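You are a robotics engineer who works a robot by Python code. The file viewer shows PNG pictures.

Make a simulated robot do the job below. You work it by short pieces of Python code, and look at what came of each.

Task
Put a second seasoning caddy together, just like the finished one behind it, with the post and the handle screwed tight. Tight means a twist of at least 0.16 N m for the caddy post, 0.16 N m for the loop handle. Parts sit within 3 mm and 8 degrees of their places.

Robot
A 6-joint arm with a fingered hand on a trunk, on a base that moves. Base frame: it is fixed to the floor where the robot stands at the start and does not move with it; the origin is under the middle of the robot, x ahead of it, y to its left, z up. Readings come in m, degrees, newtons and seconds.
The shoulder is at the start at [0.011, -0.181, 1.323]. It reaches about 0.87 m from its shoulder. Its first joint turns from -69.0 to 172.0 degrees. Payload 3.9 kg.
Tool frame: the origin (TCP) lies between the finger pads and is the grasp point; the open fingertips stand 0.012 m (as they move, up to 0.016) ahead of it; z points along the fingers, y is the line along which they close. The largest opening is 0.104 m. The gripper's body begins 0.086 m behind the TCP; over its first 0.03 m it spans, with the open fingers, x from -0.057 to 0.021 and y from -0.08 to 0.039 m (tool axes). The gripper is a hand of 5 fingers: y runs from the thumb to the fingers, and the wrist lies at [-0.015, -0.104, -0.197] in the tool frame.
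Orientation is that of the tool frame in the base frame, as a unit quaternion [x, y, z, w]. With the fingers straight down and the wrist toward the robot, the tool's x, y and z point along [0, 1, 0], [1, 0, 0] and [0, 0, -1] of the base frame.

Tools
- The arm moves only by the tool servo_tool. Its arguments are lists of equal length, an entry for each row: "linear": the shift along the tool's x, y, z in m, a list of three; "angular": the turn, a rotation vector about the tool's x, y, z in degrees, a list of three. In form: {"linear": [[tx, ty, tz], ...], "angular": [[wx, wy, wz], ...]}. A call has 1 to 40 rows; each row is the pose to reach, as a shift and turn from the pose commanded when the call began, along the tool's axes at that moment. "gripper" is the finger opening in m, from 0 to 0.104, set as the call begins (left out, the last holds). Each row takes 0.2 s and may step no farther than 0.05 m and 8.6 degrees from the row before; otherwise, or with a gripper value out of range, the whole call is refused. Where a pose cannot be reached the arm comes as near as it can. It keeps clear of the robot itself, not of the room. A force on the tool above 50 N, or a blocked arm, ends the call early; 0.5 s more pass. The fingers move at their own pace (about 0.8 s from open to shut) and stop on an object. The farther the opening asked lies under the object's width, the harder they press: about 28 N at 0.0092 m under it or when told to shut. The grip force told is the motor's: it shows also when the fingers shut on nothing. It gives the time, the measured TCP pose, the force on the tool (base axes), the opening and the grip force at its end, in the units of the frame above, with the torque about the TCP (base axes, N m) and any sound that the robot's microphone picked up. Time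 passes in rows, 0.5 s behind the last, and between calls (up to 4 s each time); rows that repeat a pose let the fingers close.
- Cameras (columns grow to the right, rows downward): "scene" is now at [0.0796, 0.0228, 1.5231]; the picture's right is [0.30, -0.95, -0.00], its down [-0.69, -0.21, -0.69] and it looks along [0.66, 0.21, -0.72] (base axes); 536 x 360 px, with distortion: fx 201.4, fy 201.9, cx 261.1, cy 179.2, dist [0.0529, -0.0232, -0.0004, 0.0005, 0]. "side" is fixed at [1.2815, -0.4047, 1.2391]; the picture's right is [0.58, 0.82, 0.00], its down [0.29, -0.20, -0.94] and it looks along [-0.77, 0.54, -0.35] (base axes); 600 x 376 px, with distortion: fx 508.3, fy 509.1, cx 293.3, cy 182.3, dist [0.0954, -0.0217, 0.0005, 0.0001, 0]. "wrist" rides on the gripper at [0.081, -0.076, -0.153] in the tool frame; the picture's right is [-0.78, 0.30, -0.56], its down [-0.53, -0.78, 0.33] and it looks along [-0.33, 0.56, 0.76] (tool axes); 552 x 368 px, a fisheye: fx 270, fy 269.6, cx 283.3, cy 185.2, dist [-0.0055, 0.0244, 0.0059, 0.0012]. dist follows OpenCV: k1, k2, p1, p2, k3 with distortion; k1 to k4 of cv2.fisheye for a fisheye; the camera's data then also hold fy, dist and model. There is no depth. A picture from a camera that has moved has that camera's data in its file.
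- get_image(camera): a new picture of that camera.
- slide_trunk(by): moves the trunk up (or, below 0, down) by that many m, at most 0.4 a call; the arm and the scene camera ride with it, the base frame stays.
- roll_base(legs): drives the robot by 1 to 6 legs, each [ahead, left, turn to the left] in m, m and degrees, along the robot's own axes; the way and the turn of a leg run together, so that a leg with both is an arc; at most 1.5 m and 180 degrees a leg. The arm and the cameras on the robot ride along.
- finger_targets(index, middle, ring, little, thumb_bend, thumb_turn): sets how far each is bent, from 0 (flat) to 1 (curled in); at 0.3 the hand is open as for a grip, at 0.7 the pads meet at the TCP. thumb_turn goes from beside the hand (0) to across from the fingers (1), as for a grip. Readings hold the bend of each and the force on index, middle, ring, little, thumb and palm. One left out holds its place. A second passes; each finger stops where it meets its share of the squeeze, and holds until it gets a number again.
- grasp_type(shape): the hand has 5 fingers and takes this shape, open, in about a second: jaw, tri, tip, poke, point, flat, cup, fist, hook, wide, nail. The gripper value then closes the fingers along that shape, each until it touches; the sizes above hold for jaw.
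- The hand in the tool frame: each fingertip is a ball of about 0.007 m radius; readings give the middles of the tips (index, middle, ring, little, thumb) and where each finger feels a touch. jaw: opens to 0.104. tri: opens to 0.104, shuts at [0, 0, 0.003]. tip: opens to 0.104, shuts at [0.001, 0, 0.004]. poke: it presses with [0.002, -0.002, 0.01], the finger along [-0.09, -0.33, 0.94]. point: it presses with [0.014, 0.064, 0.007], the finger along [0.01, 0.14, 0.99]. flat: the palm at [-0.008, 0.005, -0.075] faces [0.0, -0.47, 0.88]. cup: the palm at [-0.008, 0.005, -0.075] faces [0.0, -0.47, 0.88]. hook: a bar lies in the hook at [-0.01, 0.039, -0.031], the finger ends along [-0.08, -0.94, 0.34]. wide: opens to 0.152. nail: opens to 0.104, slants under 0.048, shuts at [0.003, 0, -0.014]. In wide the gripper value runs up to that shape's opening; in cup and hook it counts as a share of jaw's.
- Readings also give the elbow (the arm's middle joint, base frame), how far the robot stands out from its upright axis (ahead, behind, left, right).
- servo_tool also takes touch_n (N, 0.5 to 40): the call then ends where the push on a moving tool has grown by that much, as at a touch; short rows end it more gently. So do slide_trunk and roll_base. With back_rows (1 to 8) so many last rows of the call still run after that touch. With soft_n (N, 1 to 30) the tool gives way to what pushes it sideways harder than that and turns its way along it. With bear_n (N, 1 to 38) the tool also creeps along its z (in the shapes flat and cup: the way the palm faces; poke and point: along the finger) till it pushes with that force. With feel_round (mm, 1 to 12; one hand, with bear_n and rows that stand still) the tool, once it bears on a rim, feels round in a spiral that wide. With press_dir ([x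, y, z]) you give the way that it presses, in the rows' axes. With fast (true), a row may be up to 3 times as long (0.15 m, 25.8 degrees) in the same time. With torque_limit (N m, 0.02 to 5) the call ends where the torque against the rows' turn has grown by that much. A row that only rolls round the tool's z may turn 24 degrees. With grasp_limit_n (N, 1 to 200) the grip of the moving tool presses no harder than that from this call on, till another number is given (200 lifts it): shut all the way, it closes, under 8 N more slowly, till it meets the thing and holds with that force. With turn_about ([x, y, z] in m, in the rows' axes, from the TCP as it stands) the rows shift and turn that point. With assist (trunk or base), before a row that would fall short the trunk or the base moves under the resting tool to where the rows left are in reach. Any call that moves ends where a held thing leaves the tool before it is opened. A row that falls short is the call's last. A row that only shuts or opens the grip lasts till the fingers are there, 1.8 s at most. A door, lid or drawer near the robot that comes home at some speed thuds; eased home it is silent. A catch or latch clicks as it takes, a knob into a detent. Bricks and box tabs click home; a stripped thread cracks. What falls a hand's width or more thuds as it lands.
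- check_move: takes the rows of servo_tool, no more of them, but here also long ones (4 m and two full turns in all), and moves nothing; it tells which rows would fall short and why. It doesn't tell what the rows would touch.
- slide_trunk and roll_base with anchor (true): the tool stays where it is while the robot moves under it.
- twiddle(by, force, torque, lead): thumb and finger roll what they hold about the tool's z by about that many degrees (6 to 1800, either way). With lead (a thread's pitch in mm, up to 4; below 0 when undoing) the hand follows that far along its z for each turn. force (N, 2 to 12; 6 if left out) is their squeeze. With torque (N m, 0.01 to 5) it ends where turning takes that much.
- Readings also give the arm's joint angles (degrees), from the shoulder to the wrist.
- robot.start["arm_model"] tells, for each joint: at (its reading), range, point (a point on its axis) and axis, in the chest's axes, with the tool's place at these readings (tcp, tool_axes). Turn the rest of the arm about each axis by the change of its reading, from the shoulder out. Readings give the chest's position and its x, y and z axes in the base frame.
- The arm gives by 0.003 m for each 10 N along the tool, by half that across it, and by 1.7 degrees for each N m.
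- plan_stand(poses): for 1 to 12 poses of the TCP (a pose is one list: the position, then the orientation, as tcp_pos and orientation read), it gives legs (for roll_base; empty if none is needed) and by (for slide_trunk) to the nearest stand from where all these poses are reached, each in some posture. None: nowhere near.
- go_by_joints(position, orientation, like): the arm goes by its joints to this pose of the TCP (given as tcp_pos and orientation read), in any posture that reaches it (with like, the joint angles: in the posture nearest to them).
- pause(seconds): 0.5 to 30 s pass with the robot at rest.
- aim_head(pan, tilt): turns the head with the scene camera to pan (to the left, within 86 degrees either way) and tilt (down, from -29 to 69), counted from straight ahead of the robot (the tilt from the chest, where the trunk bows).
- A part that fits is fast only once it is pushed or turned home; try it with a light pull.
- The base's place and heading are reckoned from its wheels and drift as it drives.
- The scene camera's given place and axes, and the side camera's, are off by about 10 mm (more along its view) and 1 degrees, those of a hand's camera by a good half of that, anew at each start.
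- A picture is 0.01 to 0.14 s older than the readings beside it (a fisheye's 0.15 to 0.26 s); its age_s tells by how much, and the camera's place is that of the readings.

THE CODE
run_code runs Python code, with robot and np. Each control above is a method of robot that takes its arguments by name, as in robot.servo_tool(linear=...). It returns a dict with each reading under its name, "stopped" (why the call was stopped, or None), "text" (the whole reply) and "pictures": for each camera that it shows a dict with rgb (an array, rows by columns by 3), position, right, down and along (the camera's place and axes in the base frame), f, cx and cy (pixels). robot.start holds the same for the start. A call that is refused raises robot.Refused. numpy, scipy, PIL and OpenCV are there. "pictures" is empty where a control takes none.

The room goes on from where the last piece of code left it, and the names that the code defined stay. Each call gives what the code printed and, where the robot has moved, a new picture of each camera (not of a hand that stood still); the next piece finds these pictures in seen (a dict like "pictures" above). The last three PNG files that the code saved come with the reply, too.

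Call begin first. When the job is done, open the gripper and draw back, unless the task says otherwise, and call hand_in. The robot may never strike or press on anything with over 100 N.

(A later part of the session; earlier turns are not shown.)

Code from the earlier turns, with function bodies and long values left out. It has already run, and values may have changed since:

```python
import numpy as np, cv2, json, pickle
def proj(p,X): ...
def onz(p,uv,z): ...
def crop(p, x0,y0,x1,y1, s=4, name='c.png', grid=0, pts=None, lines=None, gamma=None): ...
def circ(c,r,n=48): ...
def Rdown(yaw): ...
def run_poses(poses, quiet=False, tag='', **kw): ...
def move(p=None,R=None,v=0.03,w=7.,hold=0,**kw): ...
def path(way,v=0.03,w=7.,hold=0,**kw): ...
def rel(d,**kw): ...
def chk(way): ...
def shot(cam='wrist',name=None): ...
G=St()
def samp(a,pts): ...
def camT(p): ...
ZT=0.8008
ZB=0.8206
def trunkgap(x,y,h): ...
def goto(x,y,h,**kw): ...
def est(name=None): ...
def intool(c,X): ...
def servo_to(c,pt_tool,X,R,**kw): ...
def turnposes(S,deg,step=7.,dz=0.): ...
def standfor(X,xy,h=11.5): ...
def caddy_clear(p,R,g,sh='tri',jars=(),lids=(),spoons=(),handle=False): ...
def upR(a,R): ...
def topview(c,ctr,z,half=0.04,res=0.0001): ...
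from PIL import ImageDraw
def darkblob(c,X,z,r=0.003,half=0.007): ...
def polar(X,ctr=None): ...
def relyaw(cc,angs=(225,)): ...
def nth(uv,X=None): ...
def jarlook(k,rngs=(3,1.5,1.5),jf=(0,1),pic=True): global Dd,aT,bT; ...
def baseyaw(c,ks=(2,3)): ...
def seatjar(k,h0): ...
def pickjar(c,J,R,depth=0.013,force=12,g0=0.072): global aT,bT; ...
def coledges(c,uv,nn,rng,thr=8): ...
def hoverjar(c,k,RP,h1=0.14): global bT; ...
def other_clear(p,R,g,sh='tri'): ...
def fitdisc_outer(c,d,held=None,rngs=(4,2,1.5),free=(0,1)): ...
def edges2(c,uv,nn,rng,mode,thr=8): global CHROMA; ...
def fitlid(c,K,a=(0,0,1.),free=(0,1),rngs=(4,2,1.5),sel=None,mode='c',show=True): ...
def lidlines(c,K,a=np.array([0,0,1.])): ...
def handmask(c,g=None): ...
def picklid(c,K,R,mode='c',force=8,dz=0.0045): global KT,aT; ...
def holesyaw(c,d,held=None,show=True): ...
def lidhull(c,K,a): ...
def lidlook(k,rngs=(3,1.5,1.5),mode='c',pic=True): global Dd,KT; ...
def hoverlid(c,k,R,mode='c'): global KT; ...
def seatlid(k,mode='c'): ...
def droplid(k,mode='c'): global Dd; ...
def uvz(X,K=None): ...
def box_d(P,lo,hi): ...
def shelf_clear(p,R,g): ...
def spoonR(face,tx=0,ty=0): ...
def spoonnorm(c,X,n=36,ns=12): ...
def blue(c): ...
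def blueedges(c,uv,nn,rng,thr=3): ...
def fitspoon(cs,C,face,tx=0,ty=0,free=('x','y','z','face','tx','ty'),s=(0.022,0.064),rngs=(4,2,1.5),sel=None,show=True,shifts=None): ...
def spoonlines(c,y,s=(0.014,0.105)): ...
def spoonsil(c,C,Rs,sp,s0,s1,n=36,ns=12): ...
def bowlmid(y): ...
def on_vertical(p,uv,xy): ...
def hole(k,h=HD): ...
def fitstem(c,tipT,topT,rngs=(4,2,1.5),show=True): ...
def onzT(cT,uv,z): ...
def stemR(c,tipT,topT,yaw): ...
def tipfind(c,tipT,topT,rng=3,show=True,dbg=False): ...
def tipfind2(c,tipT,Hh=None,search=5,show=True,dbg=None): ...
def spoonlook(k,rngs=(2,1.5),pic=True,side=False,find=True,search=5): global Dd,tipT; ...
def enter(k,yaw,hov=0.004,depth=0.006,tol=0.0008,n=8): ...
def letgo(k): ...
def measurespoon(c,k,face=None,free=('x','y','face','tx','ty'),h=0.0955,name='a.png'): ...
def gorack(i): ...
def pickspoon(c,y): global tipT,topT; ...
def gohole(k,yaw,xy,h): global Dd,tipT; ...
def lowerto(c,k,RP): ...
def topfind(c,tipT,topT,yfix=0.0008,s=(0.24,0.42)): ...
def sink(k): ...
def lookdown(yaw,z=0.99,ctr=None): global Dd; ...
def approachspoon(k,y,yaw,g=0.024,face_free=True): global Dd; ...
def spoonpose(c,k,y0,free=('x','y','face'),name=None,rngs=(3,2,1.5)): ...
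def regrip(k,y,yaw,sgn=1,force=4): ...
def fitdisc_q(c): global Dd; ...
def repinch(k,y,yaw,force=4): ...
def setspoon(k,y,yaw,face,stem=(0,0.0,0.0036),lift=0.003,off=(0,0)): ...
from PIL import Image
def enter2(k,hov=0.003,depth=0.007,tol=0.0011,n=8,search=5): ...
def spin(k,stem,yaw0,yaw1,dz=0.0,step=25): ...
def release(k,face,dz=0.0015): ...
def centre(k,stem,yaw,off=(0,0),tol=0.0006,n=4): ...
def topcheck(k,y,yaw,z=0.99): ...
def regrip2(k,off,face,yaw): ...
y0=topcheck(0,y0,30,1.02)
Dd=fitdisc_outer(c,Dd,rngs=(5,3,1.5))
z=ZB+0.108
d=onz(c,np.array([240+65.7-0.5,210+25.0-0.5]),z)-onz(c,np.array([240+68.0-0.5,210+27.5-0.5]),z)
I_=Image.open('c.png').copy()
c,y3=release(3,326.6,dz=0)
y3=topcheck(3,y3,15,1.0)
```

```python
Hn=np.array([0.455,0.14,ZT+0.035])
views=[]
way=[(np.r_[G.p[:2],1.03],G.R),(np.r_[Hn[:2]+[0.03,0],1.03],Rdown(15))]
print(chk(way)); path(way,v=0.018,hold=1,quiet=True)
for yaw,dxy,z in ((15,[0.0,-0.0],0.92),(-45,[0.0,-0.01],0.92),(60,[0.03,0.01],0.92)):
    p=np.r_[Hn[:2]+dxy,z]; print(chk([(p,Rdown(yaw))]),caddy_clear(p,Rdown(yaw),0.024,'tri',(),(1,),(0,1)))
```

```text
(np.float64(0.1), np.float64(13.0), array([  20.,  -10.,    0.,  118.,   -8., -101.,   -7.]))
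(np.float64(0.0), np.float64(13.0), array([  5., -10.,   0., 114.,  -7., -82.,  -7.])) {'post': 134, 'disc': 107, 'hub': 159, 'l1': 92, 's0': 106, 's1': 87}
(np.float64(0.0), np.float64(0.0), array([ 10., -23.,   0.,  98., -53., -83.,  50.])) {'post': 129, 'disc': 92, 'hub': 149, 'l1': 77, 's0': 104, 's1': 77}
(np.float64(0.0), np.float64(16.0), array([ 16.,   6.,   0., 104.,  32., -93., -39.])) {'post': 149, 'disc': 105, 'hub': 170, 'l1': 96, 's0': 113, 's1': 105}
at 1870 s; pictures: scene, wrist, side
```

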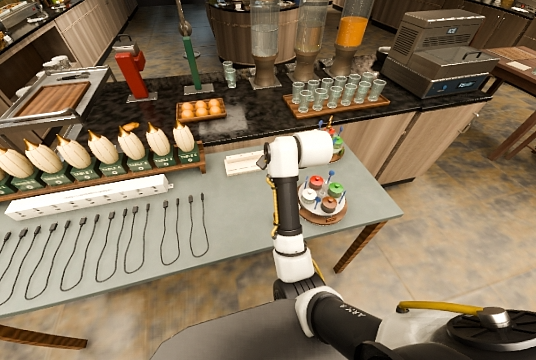

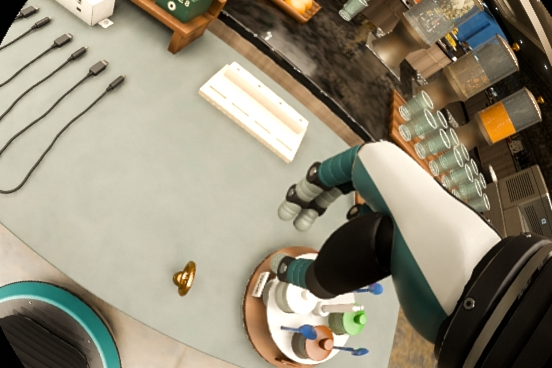

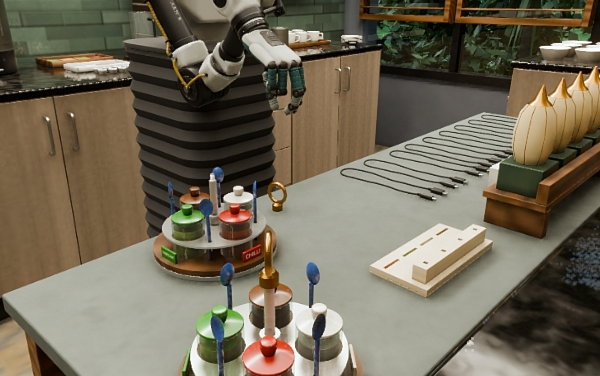

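```python
st=standfor(Hn,(0.54,-0.30),11.5); print(st,trunkgap(*st))
goto(*st)
for yaw,dxy,z in ((60,[0.02,0.01],0.93),(15,[0.0,0.0],0.93),(-45,[0.0,-0.01],0.93)):
    p=np.r_[Hn[:2]+dxy,z]; way=[(np.r_[p[:2],max(G.p[2],z)],Rdown(yaw)),(p,Rdown(yaw))]; print(chk(way))
    path(way,v=0.015,w=6,hold=5,quiet=True); views.append(est())
I=Image.new('RGB',(1500,500))
for i,c in enumerate(views):
    uv=proj(c,Hn).astype(int); I.paste(Image.fromarray(c['rgb'][uv[1]-50:uv[1]+50,uv[0]-50:uv[0]+50]).resize((500,500),Image.BICUBIC),(500*i,0)); print(uv)
I.save('a.png')
```

```text
(np.float64(-0.1339697208204072), np.float64(0.3263187268009624), 11.5) 0.30064855221143316
roll t1871 p [0.3739 0.2338 1.0288] yaw15.0 F [0.1, -0.3, -1.0] w 0.0203 ff [0.0, 0.1, 0.0, 0.1, 0.0, 0.0]  
  base [-0.1368, 0.3249, 11.4] q [20.5, -9.2, 0.0, 118.0, -7.0, -100.9, -7.0]
(np.float64(0.1), np.float64(14.0), array([ 33.,  20.,   0.,  76.,  46., -86., -49.]))
(np.float64(0.0), np.float64(32.0), array([ 20.,  14.,   0.,  95.,  15., -77.,  -2.]))
(np.float64(0.0), np.float64(22.0), array([ 26.,  -1.,   0.,  81., -31., -85.,  53.]))
[221 269]
[240 255]
[231 255]
at 1882 s; pictures: scene, wrist, side, a.png
```

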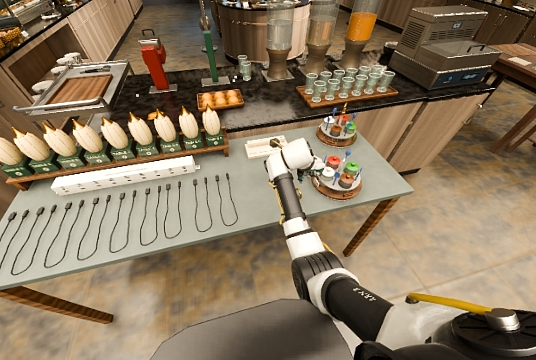

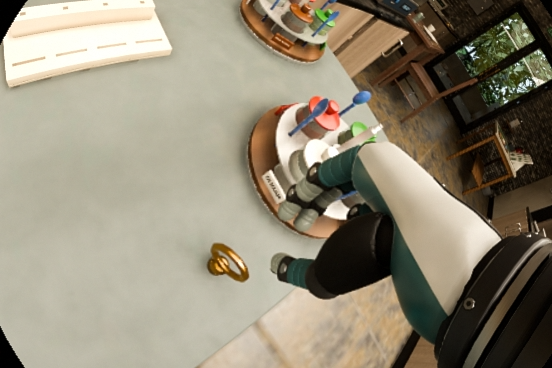

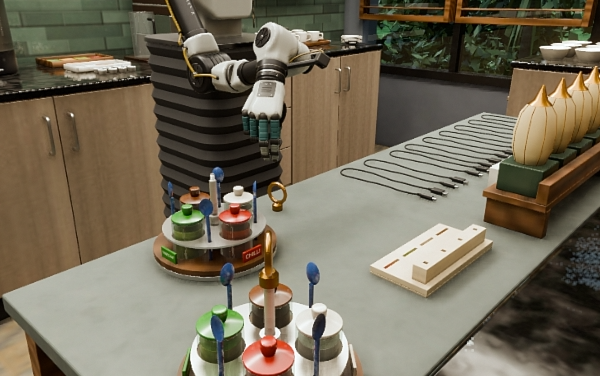

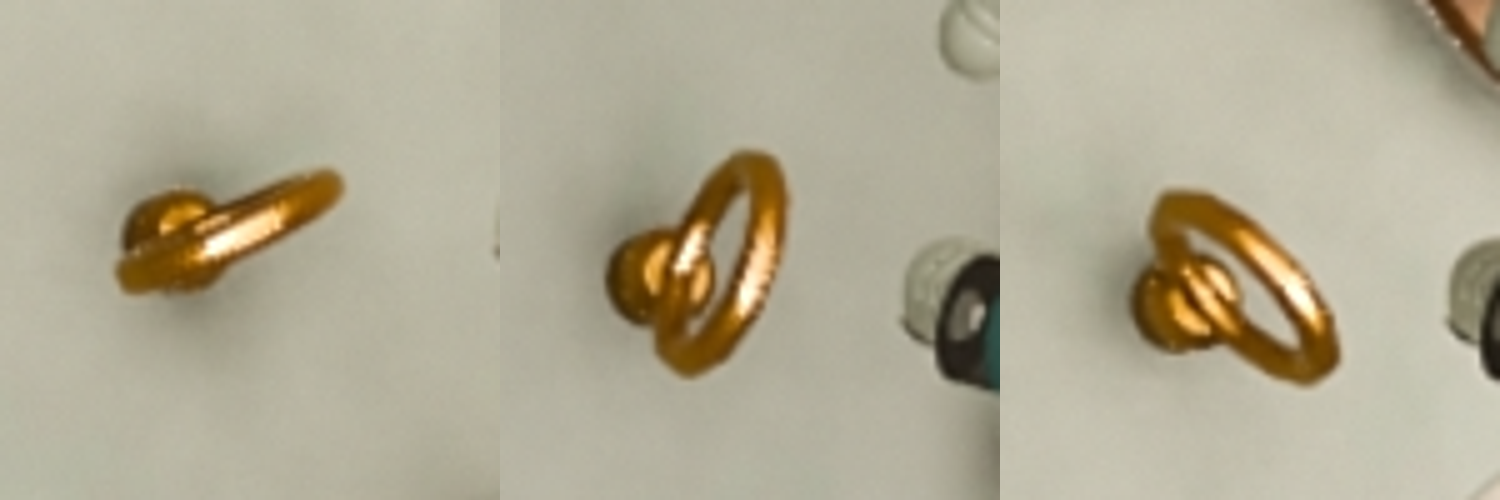

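```python
import cv2
from scipy.optimize import least_squares
HN=['x','y','z','az','tx','ty','Rm','rt','hc','rh','hh','hd']
def hR(az,tx=0,ty=0): return spoonR(az,tx,ty)   # cols: ring-plane direction, normal, up
def hparts(h):
    Rr=hR(*h[3:6]); O=h[:3]/1000; Rm,rt,hc,rh,hh,hd=h[6:]/1000; return O,Rr,Rm,rt,hc,rh,hh,hd
def hsil(c,h,n=48):
    O,Rr,Rm,rt,hc,rh,hh,hd=hparts(h); E=np.array(c['position']); t=np.linspace(0,2*np.pi,n,endpoint=False)
    C=O+hc*Rr[:,2]+Rm*(np.cos(t)[:,None]*Rr[:,0]+np.sin(t)[:,None]*Rr[:,2]); Tn=-np.sin(t)[:,None]*Rr[:,0]+np.cos(t)[:,None]*Rr[:,2]
    v=C-E; v/=np.linalg.norm(v,axis=1)[:,None]; N=np.cross(Tn,v); N/=np.linalg.norm(N,axis=1)[:,None]
    X=np.r_[C+rt*N,C-rt*N]; NN=np.r_[N,-N]
    w=E-O; w-=Rr[:,2]*(w@Rr[:,2]); w/=np.linalg.norm(w); s=np.cross(Rr[:,2],w)
    a=np.linspace(-np.pi/2,np.pi/2,15); d=np.cos(a)[:,None]*w+np.sin(a)[:,None]*s
    Xb=O+rh*d; Xt=O+hh*Rr[:,2]-rh*d; zz=np.linspace(0.2,0.8,3)[:,None]*hh*Rr[:,2]
    X=np.r_[X,Xb,Xt,O+zz+rh*s,O+zz-rh*s]; NN=np.r_[NN,d,-d,np.tile(s,(3,1)),np.tile(-s,(3,1))]
    return X,NN
def hinside(c,h,X):
    """how far (m) the ray through X passes inside the model"""
    O,Rr,Rm,rt,hc,rh,hh,hd=hparts(h); E=np.array(c['position']); t=np.linspace(0,2*np.pi,180,endpoint=False)
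    C=O+hc*Rr[:,2]+Rm*(np.cos(t)[:,None]*Rr[:,0]+np.sin(t)[:,None]*Rr[:,2]); v=X-E; v/=np.linalg.norm(v,axis=1)[:,None]
    d1=rt-np.linalg.norm(np.cross((C-E)[None],v[:,None]),axis=2).min(1)
    q=(O-E)@Rr; vv=v@Rr; zs=np.linspace(0,hh,12); d2=np.max([rh-np.linalg.norm(vv[:,:2]*((q[2]+z)/vv[:,2])[:,None]-q[:2],axis=1) for z in zs],axis=0)
    return np.maximum(d1,d2)
def goldedges(c,uv,nn,rng):
    im=c['rgb'].astype(float); g=(im[...,0]-im[...,2])/(im.sum(2)+40)*300-im.mean(2)*0.25
    s=np.arange(-rng,rng+0.01,0.2); P=uv[:,None]+s[None,:,None]*nn[:,None]
    f=lambda o:samp(np.dstack([im[...,2]]*3),(P+o*nn[:,None]).reshape(-1,2))[:,0].reshape(len(uv),-1)
    d=f(0.6)-f(-0.6); i=d.argmax(1); return s[i],(d.max(1)>12)&(i>0)&(i<len(s)-1)
def fithandle(cs,h0,free=('x','y','az'),rngs=(4,2,1.5),sel=None,show=True,shift=False,edges=goldedges):
    if isinstance(cs,dict): cs=[cs]
    h=np.array(h0,float); idx=[HN.index(k) for k in free]; sh=np.zeros((len(cs),2))
    def hi(z,s_,i): z=z.copy(); z[:2]+=s_[i]; return z
    for rng in rngs:
        D=[]
        for i,c in enumerate(cs):
            X,N=hsil(c,hi(h,sh,i)); uv=proj(c,X); nn=proj(c,X+1e-4*N)-uv; nn/=np.linalg.norm(nn,axis=1)[:,None]
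            off,ok=edges(c,uv,nn,rng); ok&=hinside(c,hi(h,sh,i),X+0.0012*N)<0
            if sel is not None: ok&=sel(uv,X)
            D.append((c,ok,uv+nn*off[:,None],nn,i))
        def f(d):
            z=h.copy(); z[idx]+=d[:len(idx)]; s_=sh+(d[len(idx):].reshape(-1,2) if shift else 0)
            return np.concatenate([((proj(c,hsil(c,hi(z,s_,i))[0])-e)*nn).sum(1)[ok] for c,ok,e,nn,i in D]+([s_.ravel()*0.5] if shift else []))
        r_=least_squares(f,np.zeros(len(idx)+(2*len(cs) if shift else 0)),loss='cauchy',f_scale=max(0.3,rng/5)); h[idx]+=r_.x[:len(idx)]
        if shift: sh+=r_.x[len(idx):].reshape(-1,2)
    if show: print('handle',{k:round(float(h[HN.index(k)]),2) for k in free},'n',len(r_.fun),'med %.2f'%np.median(np.abs(r_.fun)),'inl',(np.abs(r_.fun)<0.5).sum(),sh.round(1).tolist() if shift else '')
    return h
def hshow(cs,h,name='a.png',half=40,s=8):
    if isinstance(cs,dict): cs=[cs]
    I=Image.new('RGB',(2*half*s*len(cs),2*half*s))
    for i,c in enumerate(cs):
        X,N=hsil(c,h); ok=hinside(c,h,X+0.0005*N)<0; uv=proj(c,X); o=np.round(uv.mean(0)).astype(int)-half
        m=Image.fromarray(c['rgb']).crop((o[0],o[1],o[0]+2*half,o[1]+2*half)).resize((2*half*s,)*2,Image.BICUBIC); D_=ImageDraw.Draw(m)
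        for u in (uv[ok]-o+0.5)*s: D_.ellipse([u[0]-1.5,u[1]-1.5,u[0]+1.5,u[1]+1.5],fill=(0,255,255))
        I.paste(m,(2*half*s*i,0))
    I.save(name)
hb=np.mean([onz(c,np.array(u),ZT+0.008) for c,u in zip(views,[(221-50+35,269-50+48),(240-50+32,255-50+55),(231-50+37,255-50+60)])],0); print(hb)
h=np.array([hb[0]*1000,hb[1]*1000,ZT*1000,20,0,0,20,3.5,38,9.5,12,0])
h=fithandle(views,h,free=('x','y','az','hc','Rm'),rngs=(8,5,3))
h=fithandle(views,h,free=('x','y','az','hc','Rm','rt','rh','hh'),rngs=(3,2,1.5),shift=True)
hshow(views,h,half=32)
```

```text
[0.4479 0.1459 0.8088]
handle {'x': 448.63, 'y': 144.85, 'az': 21.41, 'hc': 34.74, 'Rm': 20.76} n 261 med 0.35 inl 156 
handle {'x': 448.34, 'y': 145.8, 'az': 21.48, 'hc': 38.55, 'Rm': 20.41, 'rt': 3.58, 'rh': 10.7, 'hh': 12.52} n 260 med 0.12 inl 231 [[-0.0, -0.8], [-1.2, -0.0], [0.4, 0.7]]
at 1882 s; pictures: a.png
```

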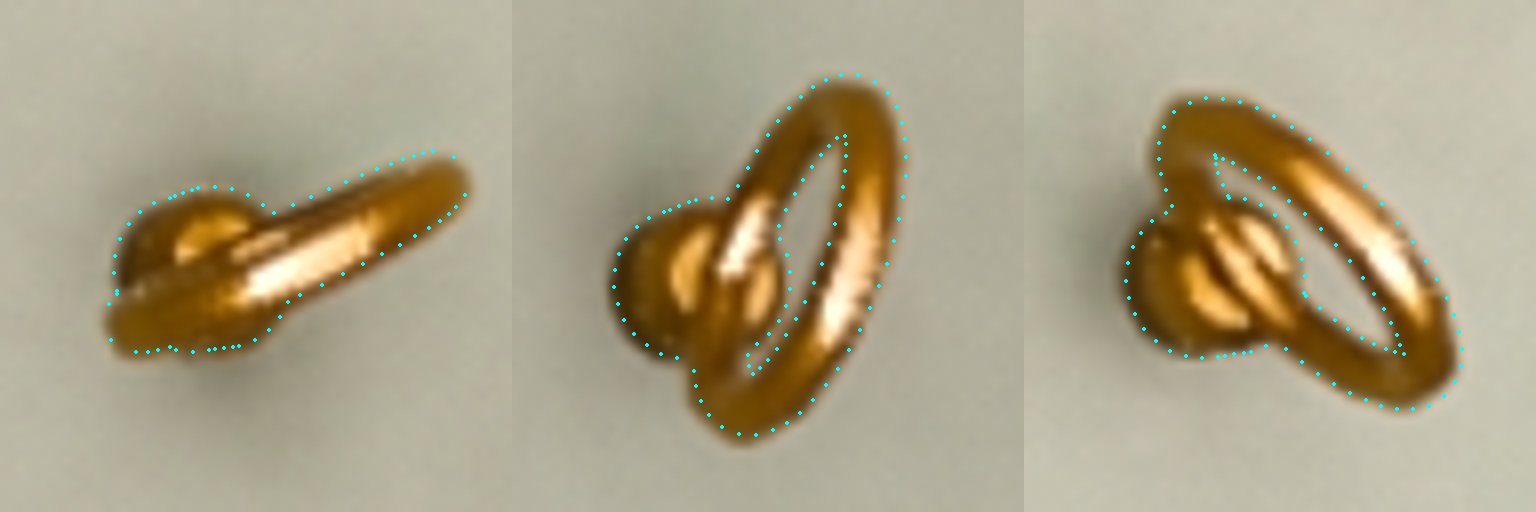

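```python
hT=h.copy()
path([(np.r_[h[:2]/1000,0.93],Rdown(21.5))],v=0.015,w=6,hold=1,quiet=True)
for g in (0.04,0.046,0.062,0.075):
    r=move(gripper=g,hold=6,quiet=True); fts=[]
    print(g,r['gripper_width'],r['fingertips'])
```

```text
0.04 0.0367 [[0.0091, 0.027, 0.0048], [-0.0082, 0.0266, 0.0053], [-0.0249, -0.0067, -0.0554], [-0.0364, -0.0082, -0.0618], [-0.0006, -0.027, 0.0025]]
0.046 0.0438 [[0.0087, 0.0298, 0.0053], [-0.0075, 0.0301, 0.0048], [-0.0249, -0.0067, -0.0554], [-0.0364, -0.0082, -0.0618], [0.0, -0.0305, 0.0028]]
0.062 0.0627 [[0.0087, 0.0385, 0.0049], [-0.008, 0.038, 0.0049], [-0.0249, -0.0067, -0.0554], [-0.0364, -0.0082, -0.0618], [0.0001, -0.0395, 0.0026]]
0.075 0.0757 [[0.0093, 0.0438, 0.0046], [-0.0079, 0.0437, 0.0041], [-0.0249, -0.0067, -0.0554], [-0.0364, -0.0082, -0.0618], [0.0002, -0.046, 0.0027]]
at 1893 s; pictures: scene, wrist, side
```

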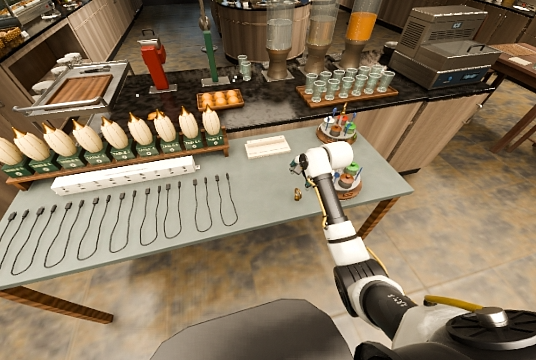

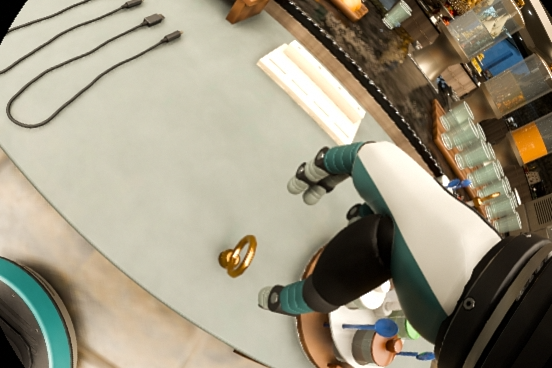

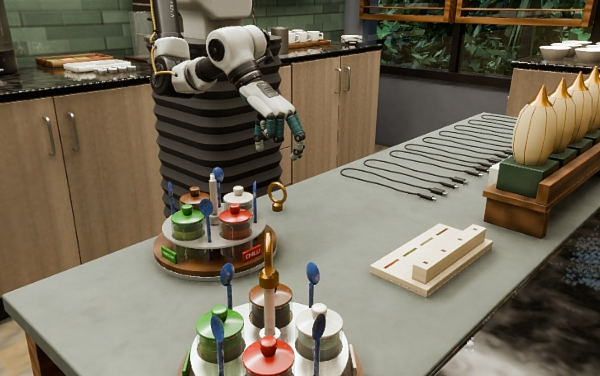

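```python
ptR=np.array([0.0002,0.002,0.0035])
def rctr(h): O,Rr,Rm,rt,hc,*_=hparts(h); return O+hc*Rr[:,2]
def handmask2(c,w=0):
    ft=np.array(G.last['fingertips']); cT=camT(c); T=proj(cT,ft[[0,1,4]])
    def m(uv,X=None):
        ok=np.ones(len(uv),bool)
        for t,d in zip(T,[(0.72,-0.69),(0.75,-0.66),(0.99,0.12)]):
            q=uv-t; s=np.clip(q@np.array(d),0,200); ok&=np.linalg.norm(q-s[:,None]*np.array(d),axis=1)>12.5+w+0.14*s
        ok&=~((uv[:,0]>306)&(uv[:,1]>215+ (340-uv[:,0])*1.2))
        return ok
    return m
move(gripper=0.062,hold=2,quiet=True)
c=est(); h=fithandle(c,h,free=('x','y','az'),sel=handmask2(c))
RH=Rdown(h[3])
servo_to(c,ptR,rctr(h)+[0,0,0.03],RH,v=0.008,hold=4)
c=est(); h=fithandle(c,h,free=('x','y','az'),sel=handmask2(c),rngs=(3,1.5))
servo_to(c,ptR,rctr(h)+[0,0,0.026],RH,v=0.004,hold=1)
r=rel([0,0,-0.026],v=0.003,touch_n=1.5,hold=1); move(hold=4,quiet=True)
c=est(); h=fithandle(c,h,free=('x','y','az'),sel=handmask2(c),rngs=(3,1.5))
print('offset',((intool(c,rctr(h))-ptR)*1000).round(1),'yaw',h[3])
hshow(c,h,half=50,s=9)
```

```text
handle {'x': 448.2, 'y': 145.32, 'az': 21.78} n 90 med 0.12 inl 82 
handle {'x': 448.13, 'y': 146.05, 'az': 21.39} n 109 med 0.15 inl 90 
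 t1899 p [0.4461 0.1453 0.8426] yaw21.9 F [-0.3, -0.2, -0.2] w 0.0618 ff [0.0, 0.0, 0.1, 0.0, 0.0, 0.0]  
handle {'x': 448.15, 'y': 145.83, 'az': 21.44} n 106 med 0.28 inl 85 
offset [-0.4  0.3  0.4] yaw 21.4357321439032
at 1900 s; pictures: scene, wrist, side, a.png
```

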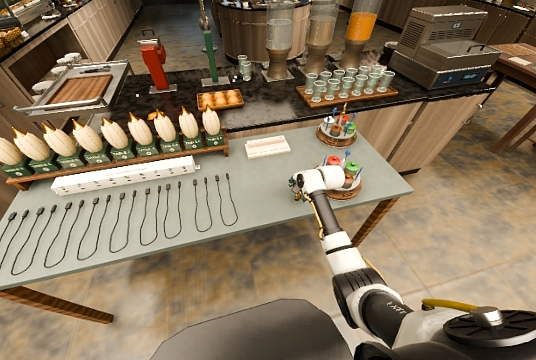

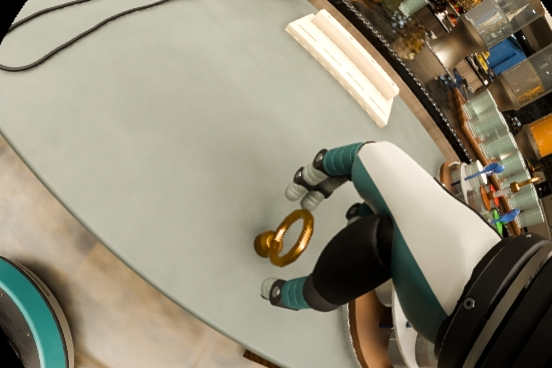

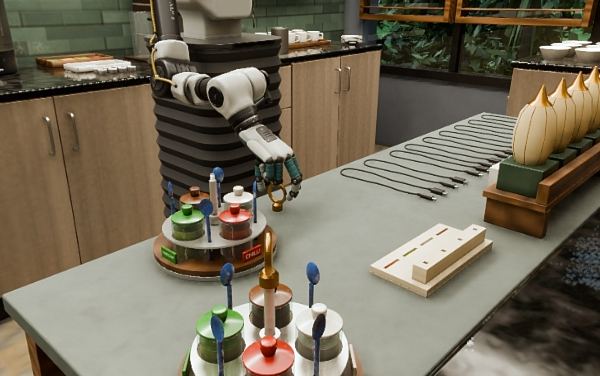

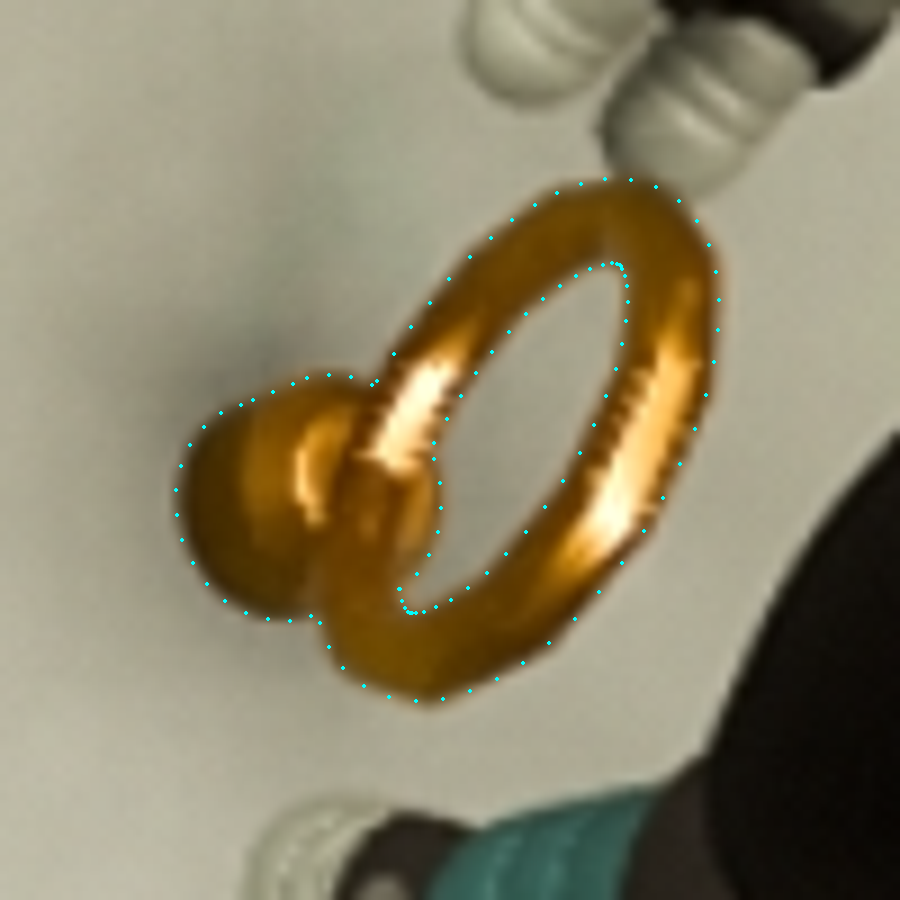

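```python
c0h=c; h=fithandle(c,h,free=('x','y','az','hc','Rm','rt','rh','hh'),sel=handmask2(c),rngs=(1.5,1.5)); hT=h.copy()
def hT_of(c,h):
    O,Rr,*_=hparts(h); return intool(c,O),c['tR'].T@Rr
def h_from(c,OT,RT,h):
    O=c['tp']+c['tR']@OT; Rr=c['tR']@RT; z=h.copy(); z[:3]=O*1000; z[3]=np.degrees(np.arctan2(Rr[1,0],Rr[0,0])); z[4:6]=np.degrees(Rr[:2,2]/Rr[2,2]); return z
OT,RT=hT_of(c,h)
move(gripper=0.052,hold=3,grasp_limit_n=4,quiet=True)
r=move(gripper=0.0,hold=10,grasp_limit_n=4); print(r['fingertips'])
r=move(gripper=0.0,hold=8,grasp_limit_n=10); print(r['fingertips'])
assert min(r['finger forces'][0],r['finger forces'][1])>1
r=rel([0,0,0.012],v=0.002,touch_n=4,hold=4)
c=est(); h=fithandle(c,h_from(c,OT,RT,h),free=('x','y','z','az','tx','ty'),sel=handmask2(c),rngs=(3,2,1.5))
print((OT*1000).round(1)); OT,RT=hT_of(c,h); print((OT*1000).round(1)); hshow(c,h,half=50,s=9)
```

```text
handle {'x': 448.34, 'y': 145.72, 'az': 21.44, 'hc': 38.08, 'Rm': 20.41, 'rt': 3.73, 'rh': 10.69, 'hh': 12.33} n 106 med 0.12 inl 93 
!! err 0.0025 0.2
 t1905 p [0.4461 0.1453 0.8428] yaw21.9 F [-0.6, -0.3, 0.0] w 0.0153 ff [0.0, 0.0, 0.1, 0.0, 0.1, 0.1] STOP:stopped in row 11: the held thing left the tool; the command  | mean force: [0.03, 0.17, -0.05]
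[[0.0086, 0.0019, 0.0028], [-0.0086, 0.0183, 0.0036], [-0.0241, -0.007, -0.0608], [-0.0358, -0.0074, -0.0659], [0.0013, -0.0172, 0.0021]]
!! err 0.0001 0.0
 t1907 p [0.4461 0.1453 0.8427] yaw21.9 F [-0.1, 0.6, -0.6] w 0.0002 ff [0.1, 0.1, 0.0, 0.1, 0.0, 0.0] STOP:stopped in row 8: the held thing left the tool; the commande  | mean force: [-0.27, 0.12, -0.06]
[[0.0089, -0.0006, 0.0032], [-0.0085, 0.0036, 0.0025], [-0.0245, -0.007, -0.0594], [-0.0358, -0.0083, -0.0654], [-0.0008, -0.0051, 0.0037]]
Traceback (most recent call last):
  File "code231", line 11, in <module>
    assert min(r['finger forces'][0],r['finger forces'][1])>1
           ^^^^^^^^^^^^^^^^^^^^^^^^^^^^^^^^^^^^^^^^^^^^^^^^^^
AssertionError
at 1907 s; pictures: scene, wrist, side
```

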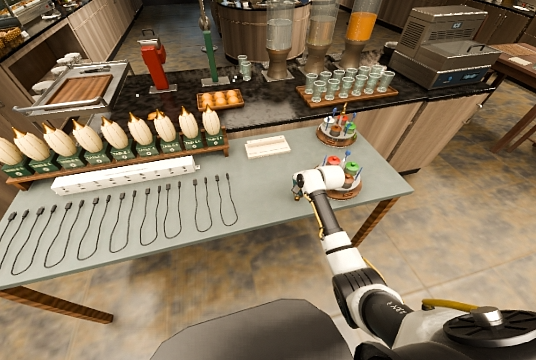

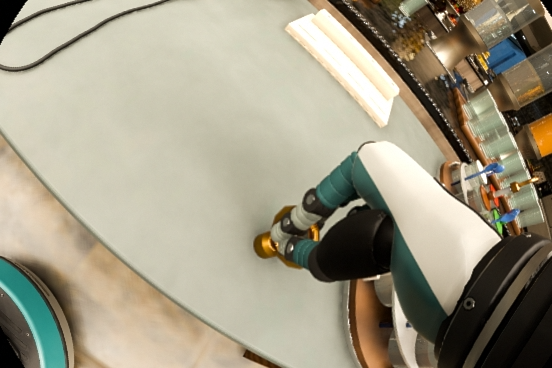

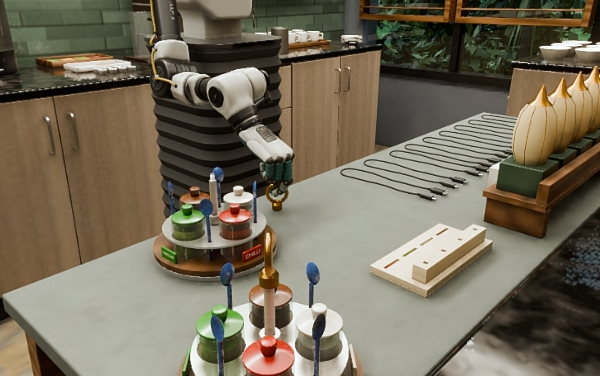

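```python
c=est(); crop(c,235,180,345,290,8,'a.png')
p=shot('side'); crop(p,255,160,305,220,12,'b.png',grid=10)
print(G.last['fingertips'],G.last.get('touches'))
for az in (-60,-45,-30,60,75,90):
    z=h.copy(); z[3]=az; z=fithandle(c,z,free=('x','y','az'),sel=handmask(c),rngs=(5,3,1.5))
```

```text
[[0.0089, -0.0006, 0.0032], [-0.0085, 0.0036, 0.0025], [-0.0245, -0.007, -0.0594], [-0.0358, -0.0083, -0.0654], [-0.0008, -0.0051, 0.0037]] None
handle {'x': 447.38, 'y': 145.48, 'az': -59.47} n 18 med 0.15 inl 16 
handle {'x': 447.32, 'y': 145.51, 'az': -41.14} n 26 med 0.20 inl 24 
handle {'x': 447.34, 'y': 145.5, 'az': -30.0} n 22 med 0.24 inl 20 
handle {'x': 447.61, 'y': 145.42, 'az': 51.93} n 26 med 0.22 inl 25 
handle {'x': 447.39, 'y': 145.49, 'az': 70.32} n 32 med 0.15 inl 27 
handle {'x': 447.33, 'y': 145.48, 'az': 98.67} n 20 med 0.17 inl 18
at 1908 s; pictures: a.png, b.png
```

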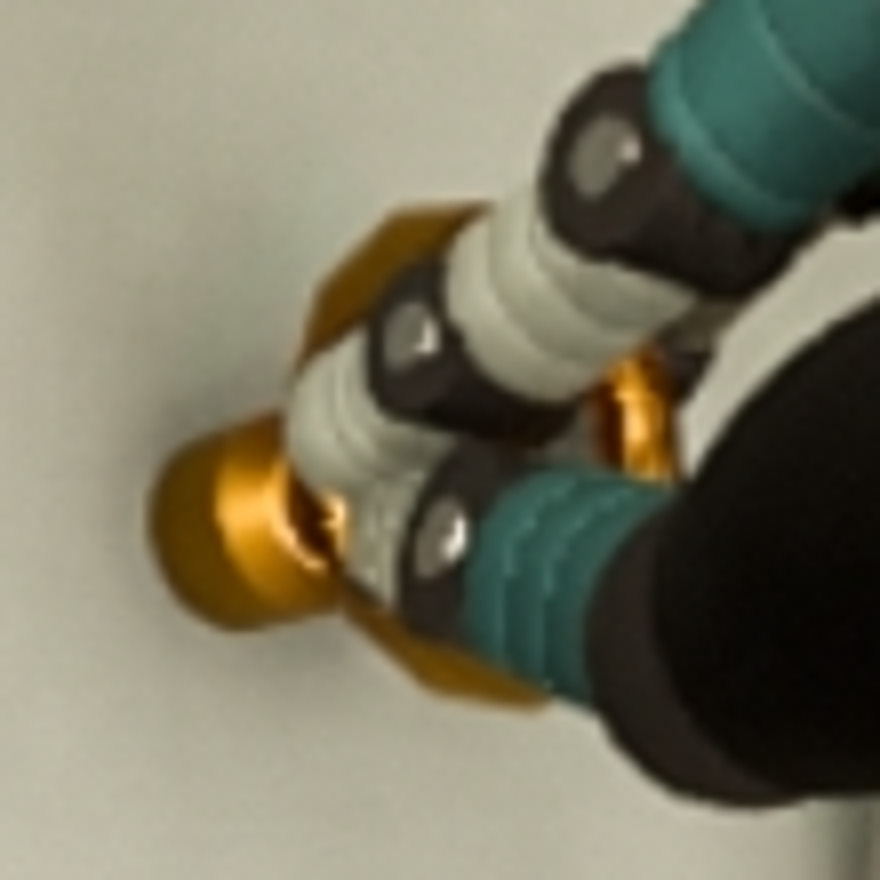

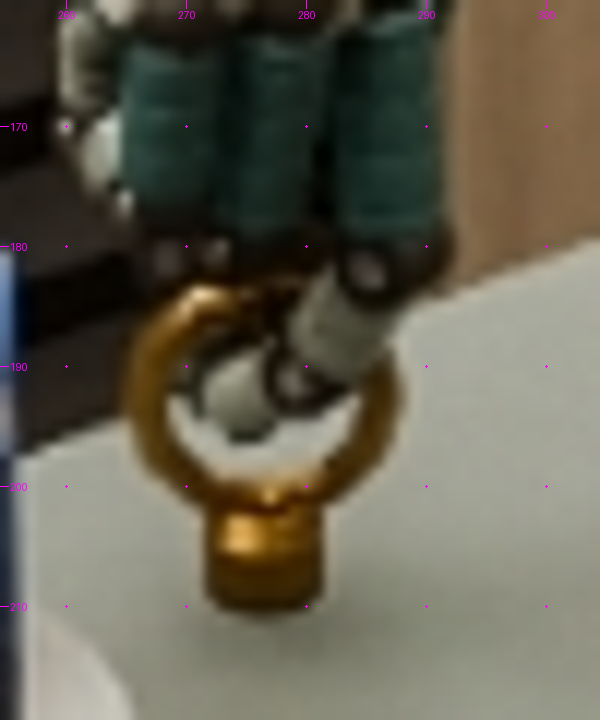

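```python
h[:2]=[447.4,145.5]; h[3]=70.3
S=np.r_[G.p[:2]+(h[:2]/1000-c['tp'][:2]),0]
r=run_poses(turnposes(S,-41,2.0)+[turnposes(S,-41,2.0)[-1]]*3,touch_n=2)
c=est(); h=fithandle(c,h,free=('x','y','az'),sel=handmask(c),rngs=(4,2,1.5)); hshow(c,h,half=50,s=9)
p=shot('side'); crop(p,255,160,305,220,12,'b.png',grid=10)
print(G.last['fingertips'],(intool(c,rctr(h))*1000).round(1))
```

```text
t1914 p [0.4454 0.1457 0.8434] yaw-18.8 F [0.6, -0.5, 0.7] w 0.0002 ff [1.3, 1.1, 0.1, 0.1, 0.0, 0.0]   | mean force: [0.22, 0.04, 0.04]
handle {'x': 445.24, 'y': 142.27, 'az': 63.05} n 5 med 0.23 inl 4 
[[0.0078, 0.0015, 0.0043], [-0.009, 0.0049, 0.0031], [-0.0253, -0.0043, -0.0648], [-0.0363, -0.0049, -0.0703], [-0.0017, -0.0014, 0.0021]] [-3.2  1.2  4.3]
at 1913 s; pictures: scene, wrist, side, a.png, b.png
```

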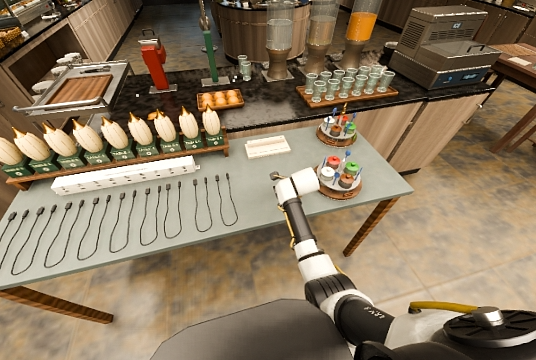

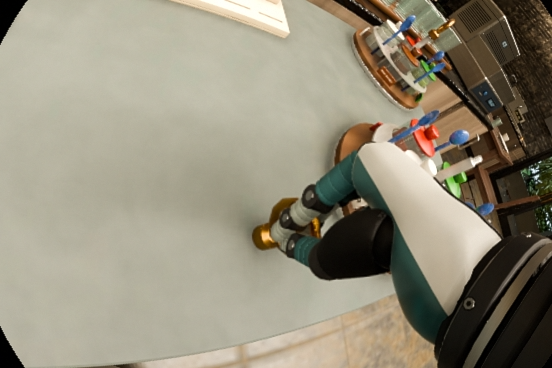

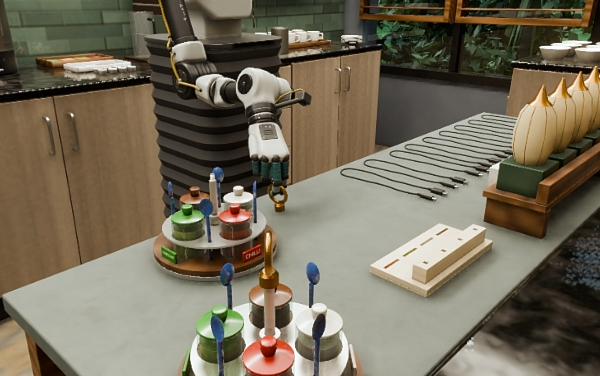

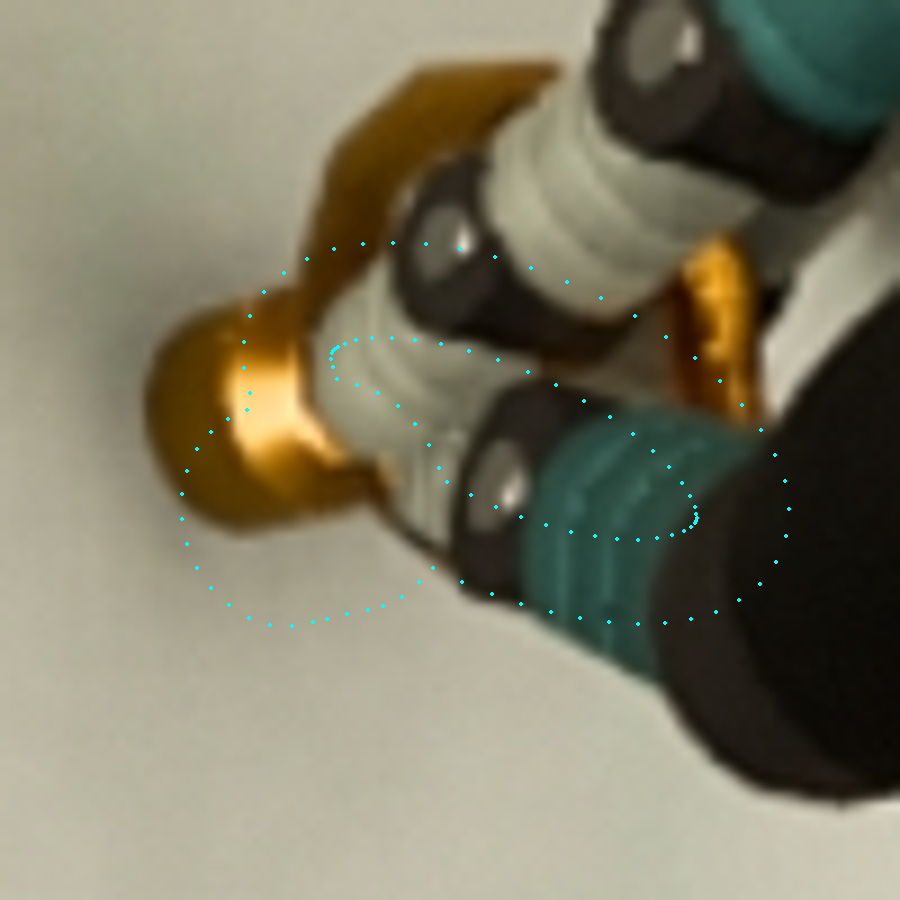

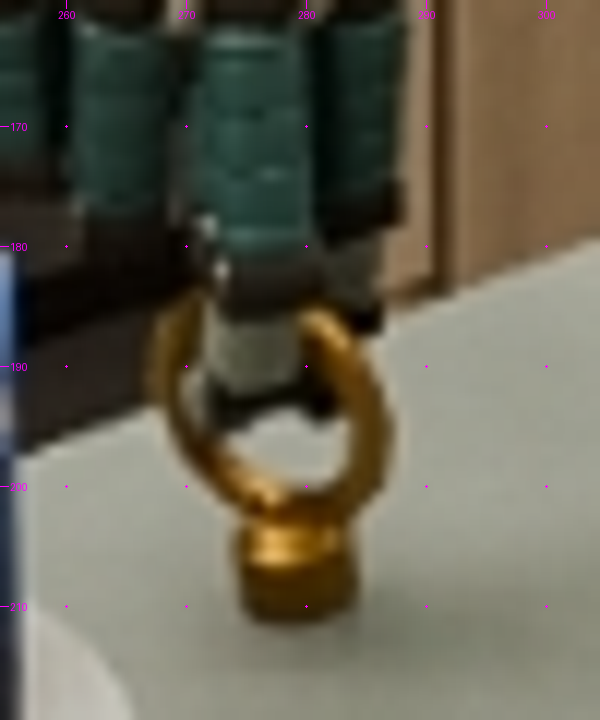

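```python
def goldmask(c):
    im=c['rgb'].astype(float); return ((im[...,0]-im[...,2])/(im.sum(2)+30)>0.22)&(im[...,0]>70)
def goldonly(c,uv,nn,rng):
    off,ok=goldedges(c,uv,nn,rng); P=uv+nn*off[:,None]; im=c['rgb'].astype(float); a=samp(im,P-1.3*nn); b=samp(im,P+1.8*nn)
    ok&=((a[:,0]-a[:,2])/(a.sum(1)+30)>0.2)&(b[:,2]>100); return off,ok
c=est(); ps=shot('side'); res=[]
for az in range(-90,90,15):
    z=h.copy(); z[:3]=[452,145.5,800.8]; z[3]=az
    z=fithandle(c,z,free=('x','y','az'),rngs=(7,4,2),edges=goldonly,show=False)
    z=fithandle(c,z,free=('x','y','az','tx','ty'),rngs=(3,1.5),edges=goldonly,show=False)
    X,N=hsil(c,z); uv=proj(c,X); nn=proj(c,X+1e-4*N)-uv; nn/=np.linalg.norm(nn,axis=1)[:,None]; off,ok=goldonly(c,uv,nn,1.5)
    res.append(((ok&(np.abs(off)<0.8)).sum(),z))
res.sort(key=lambda a:-a[0])
for n_,z in res[:5]: print(n_,z[:6].round(1))
h=res[0][1]; hshow(c,h,half=50,s=9)
print({k:v for k,v in G.last.items() if 'touch' in k or 'finger' in k})
```

```text
31 [453.6 147.7 800.8  26.5   1.8 -10.7]
31 [453.6 147.8 800.8  26.5   2.  -10.9]
31 [453.6 147.7 800.8  24.8   1.4  -9.7]
31 [453.7 147.6 800.8  24.7   1.3  -9.6]
31 [453.6 147.6 800.8  25.5   1.6 -10. ]
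{'finger forces': [1.3, 1.1, 0.1, 0.1, 0.0, 0.0], 'fingertips': [[0.0078, 0.0015, 0.0043], [-0.009, 0.0049, 0.0031], [-0.0253, -0.0043, -0.0648], [-0.0363, -0.0049, -0.0703], [-0.0017, -0.0014, 0.0021]], 'touch': [[0.0043, 0.0156, -0.0152], [-0.0028, 0.0194, -0.0137], None, None, None]}
at 1913 s; pictures: a.png
```

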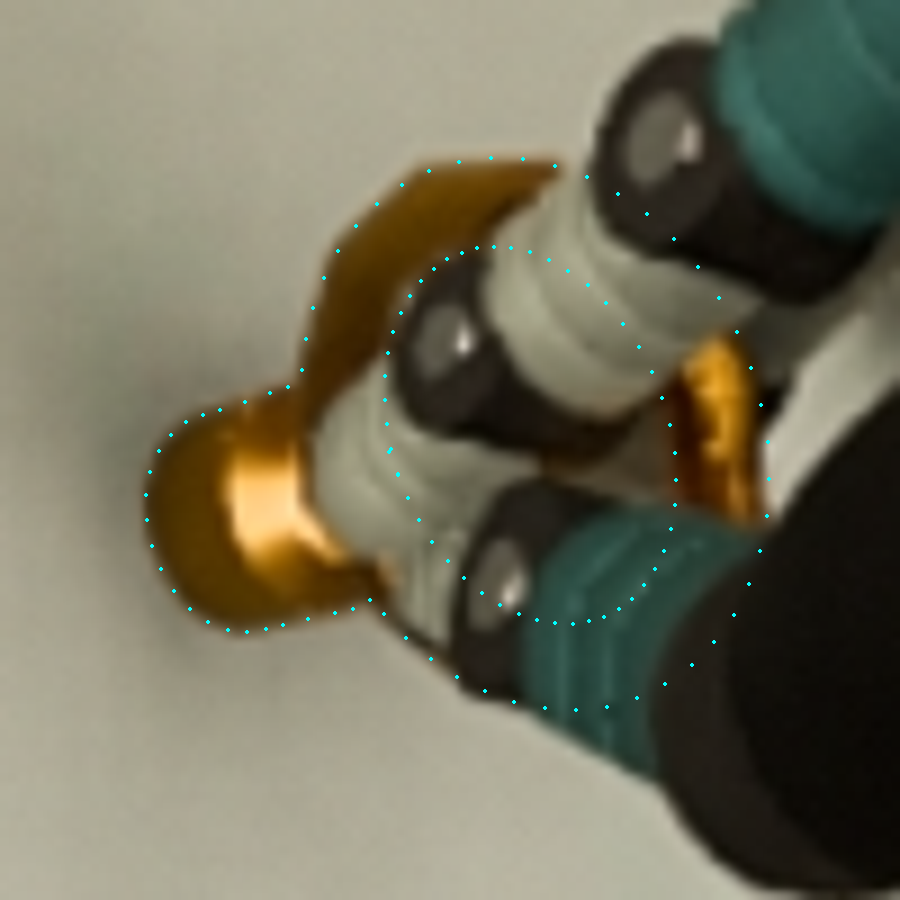

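```python
def hlook(h,pic=True,rngs=(5,3,1.5),free=('x','y','az','tx','ty')):
    c=est(); h=fithandle(c,h,free=free,rngs=rngs,edges=goldonly)
    if pic:
        hshow(c,h,half=50,s=9); p=shot('side'); crop(p,255,160,305,220,12,'b.png',grid=10)
    print(G.last['finger forces'],G.last['touch'])
    return c,h
r=rel([-0.0015,0.008,-0.0005],v=0.001,hold=4,touch_n=2)
h[4:6]=[0.5,-3]
c,h=hlook(h)
```

```text
t1917 p [0.4438 0.1527 0.8432] yaw-18.8 F [-0.3, -0.5, -0.8] w 0.0002 ff [0.0, 0.3, 0.0, 0.0, 0.0, 0.0]   | mean force: [-0.17, -0.18, 0.16]
handle {'x': 454.24, 'y': 148.12, 'az': 19.01, 'tx': -0.34, 'ty': 0.3} n 41 med 0.22 inl 32 
Traceback (most recent call last):
  File "code235", line 10, in <module>
    c,h=hlook(h)
        ~~~~~^^^
  File "code235", line 6, in hlook
    print(G.last['finger forces'],G.last['touch'])
                                  ~~~~~~^^^^^^^^^
KeyError: 'touch'
at 1917 s; pictures: scene, wrist, side, a.png, b.png
```

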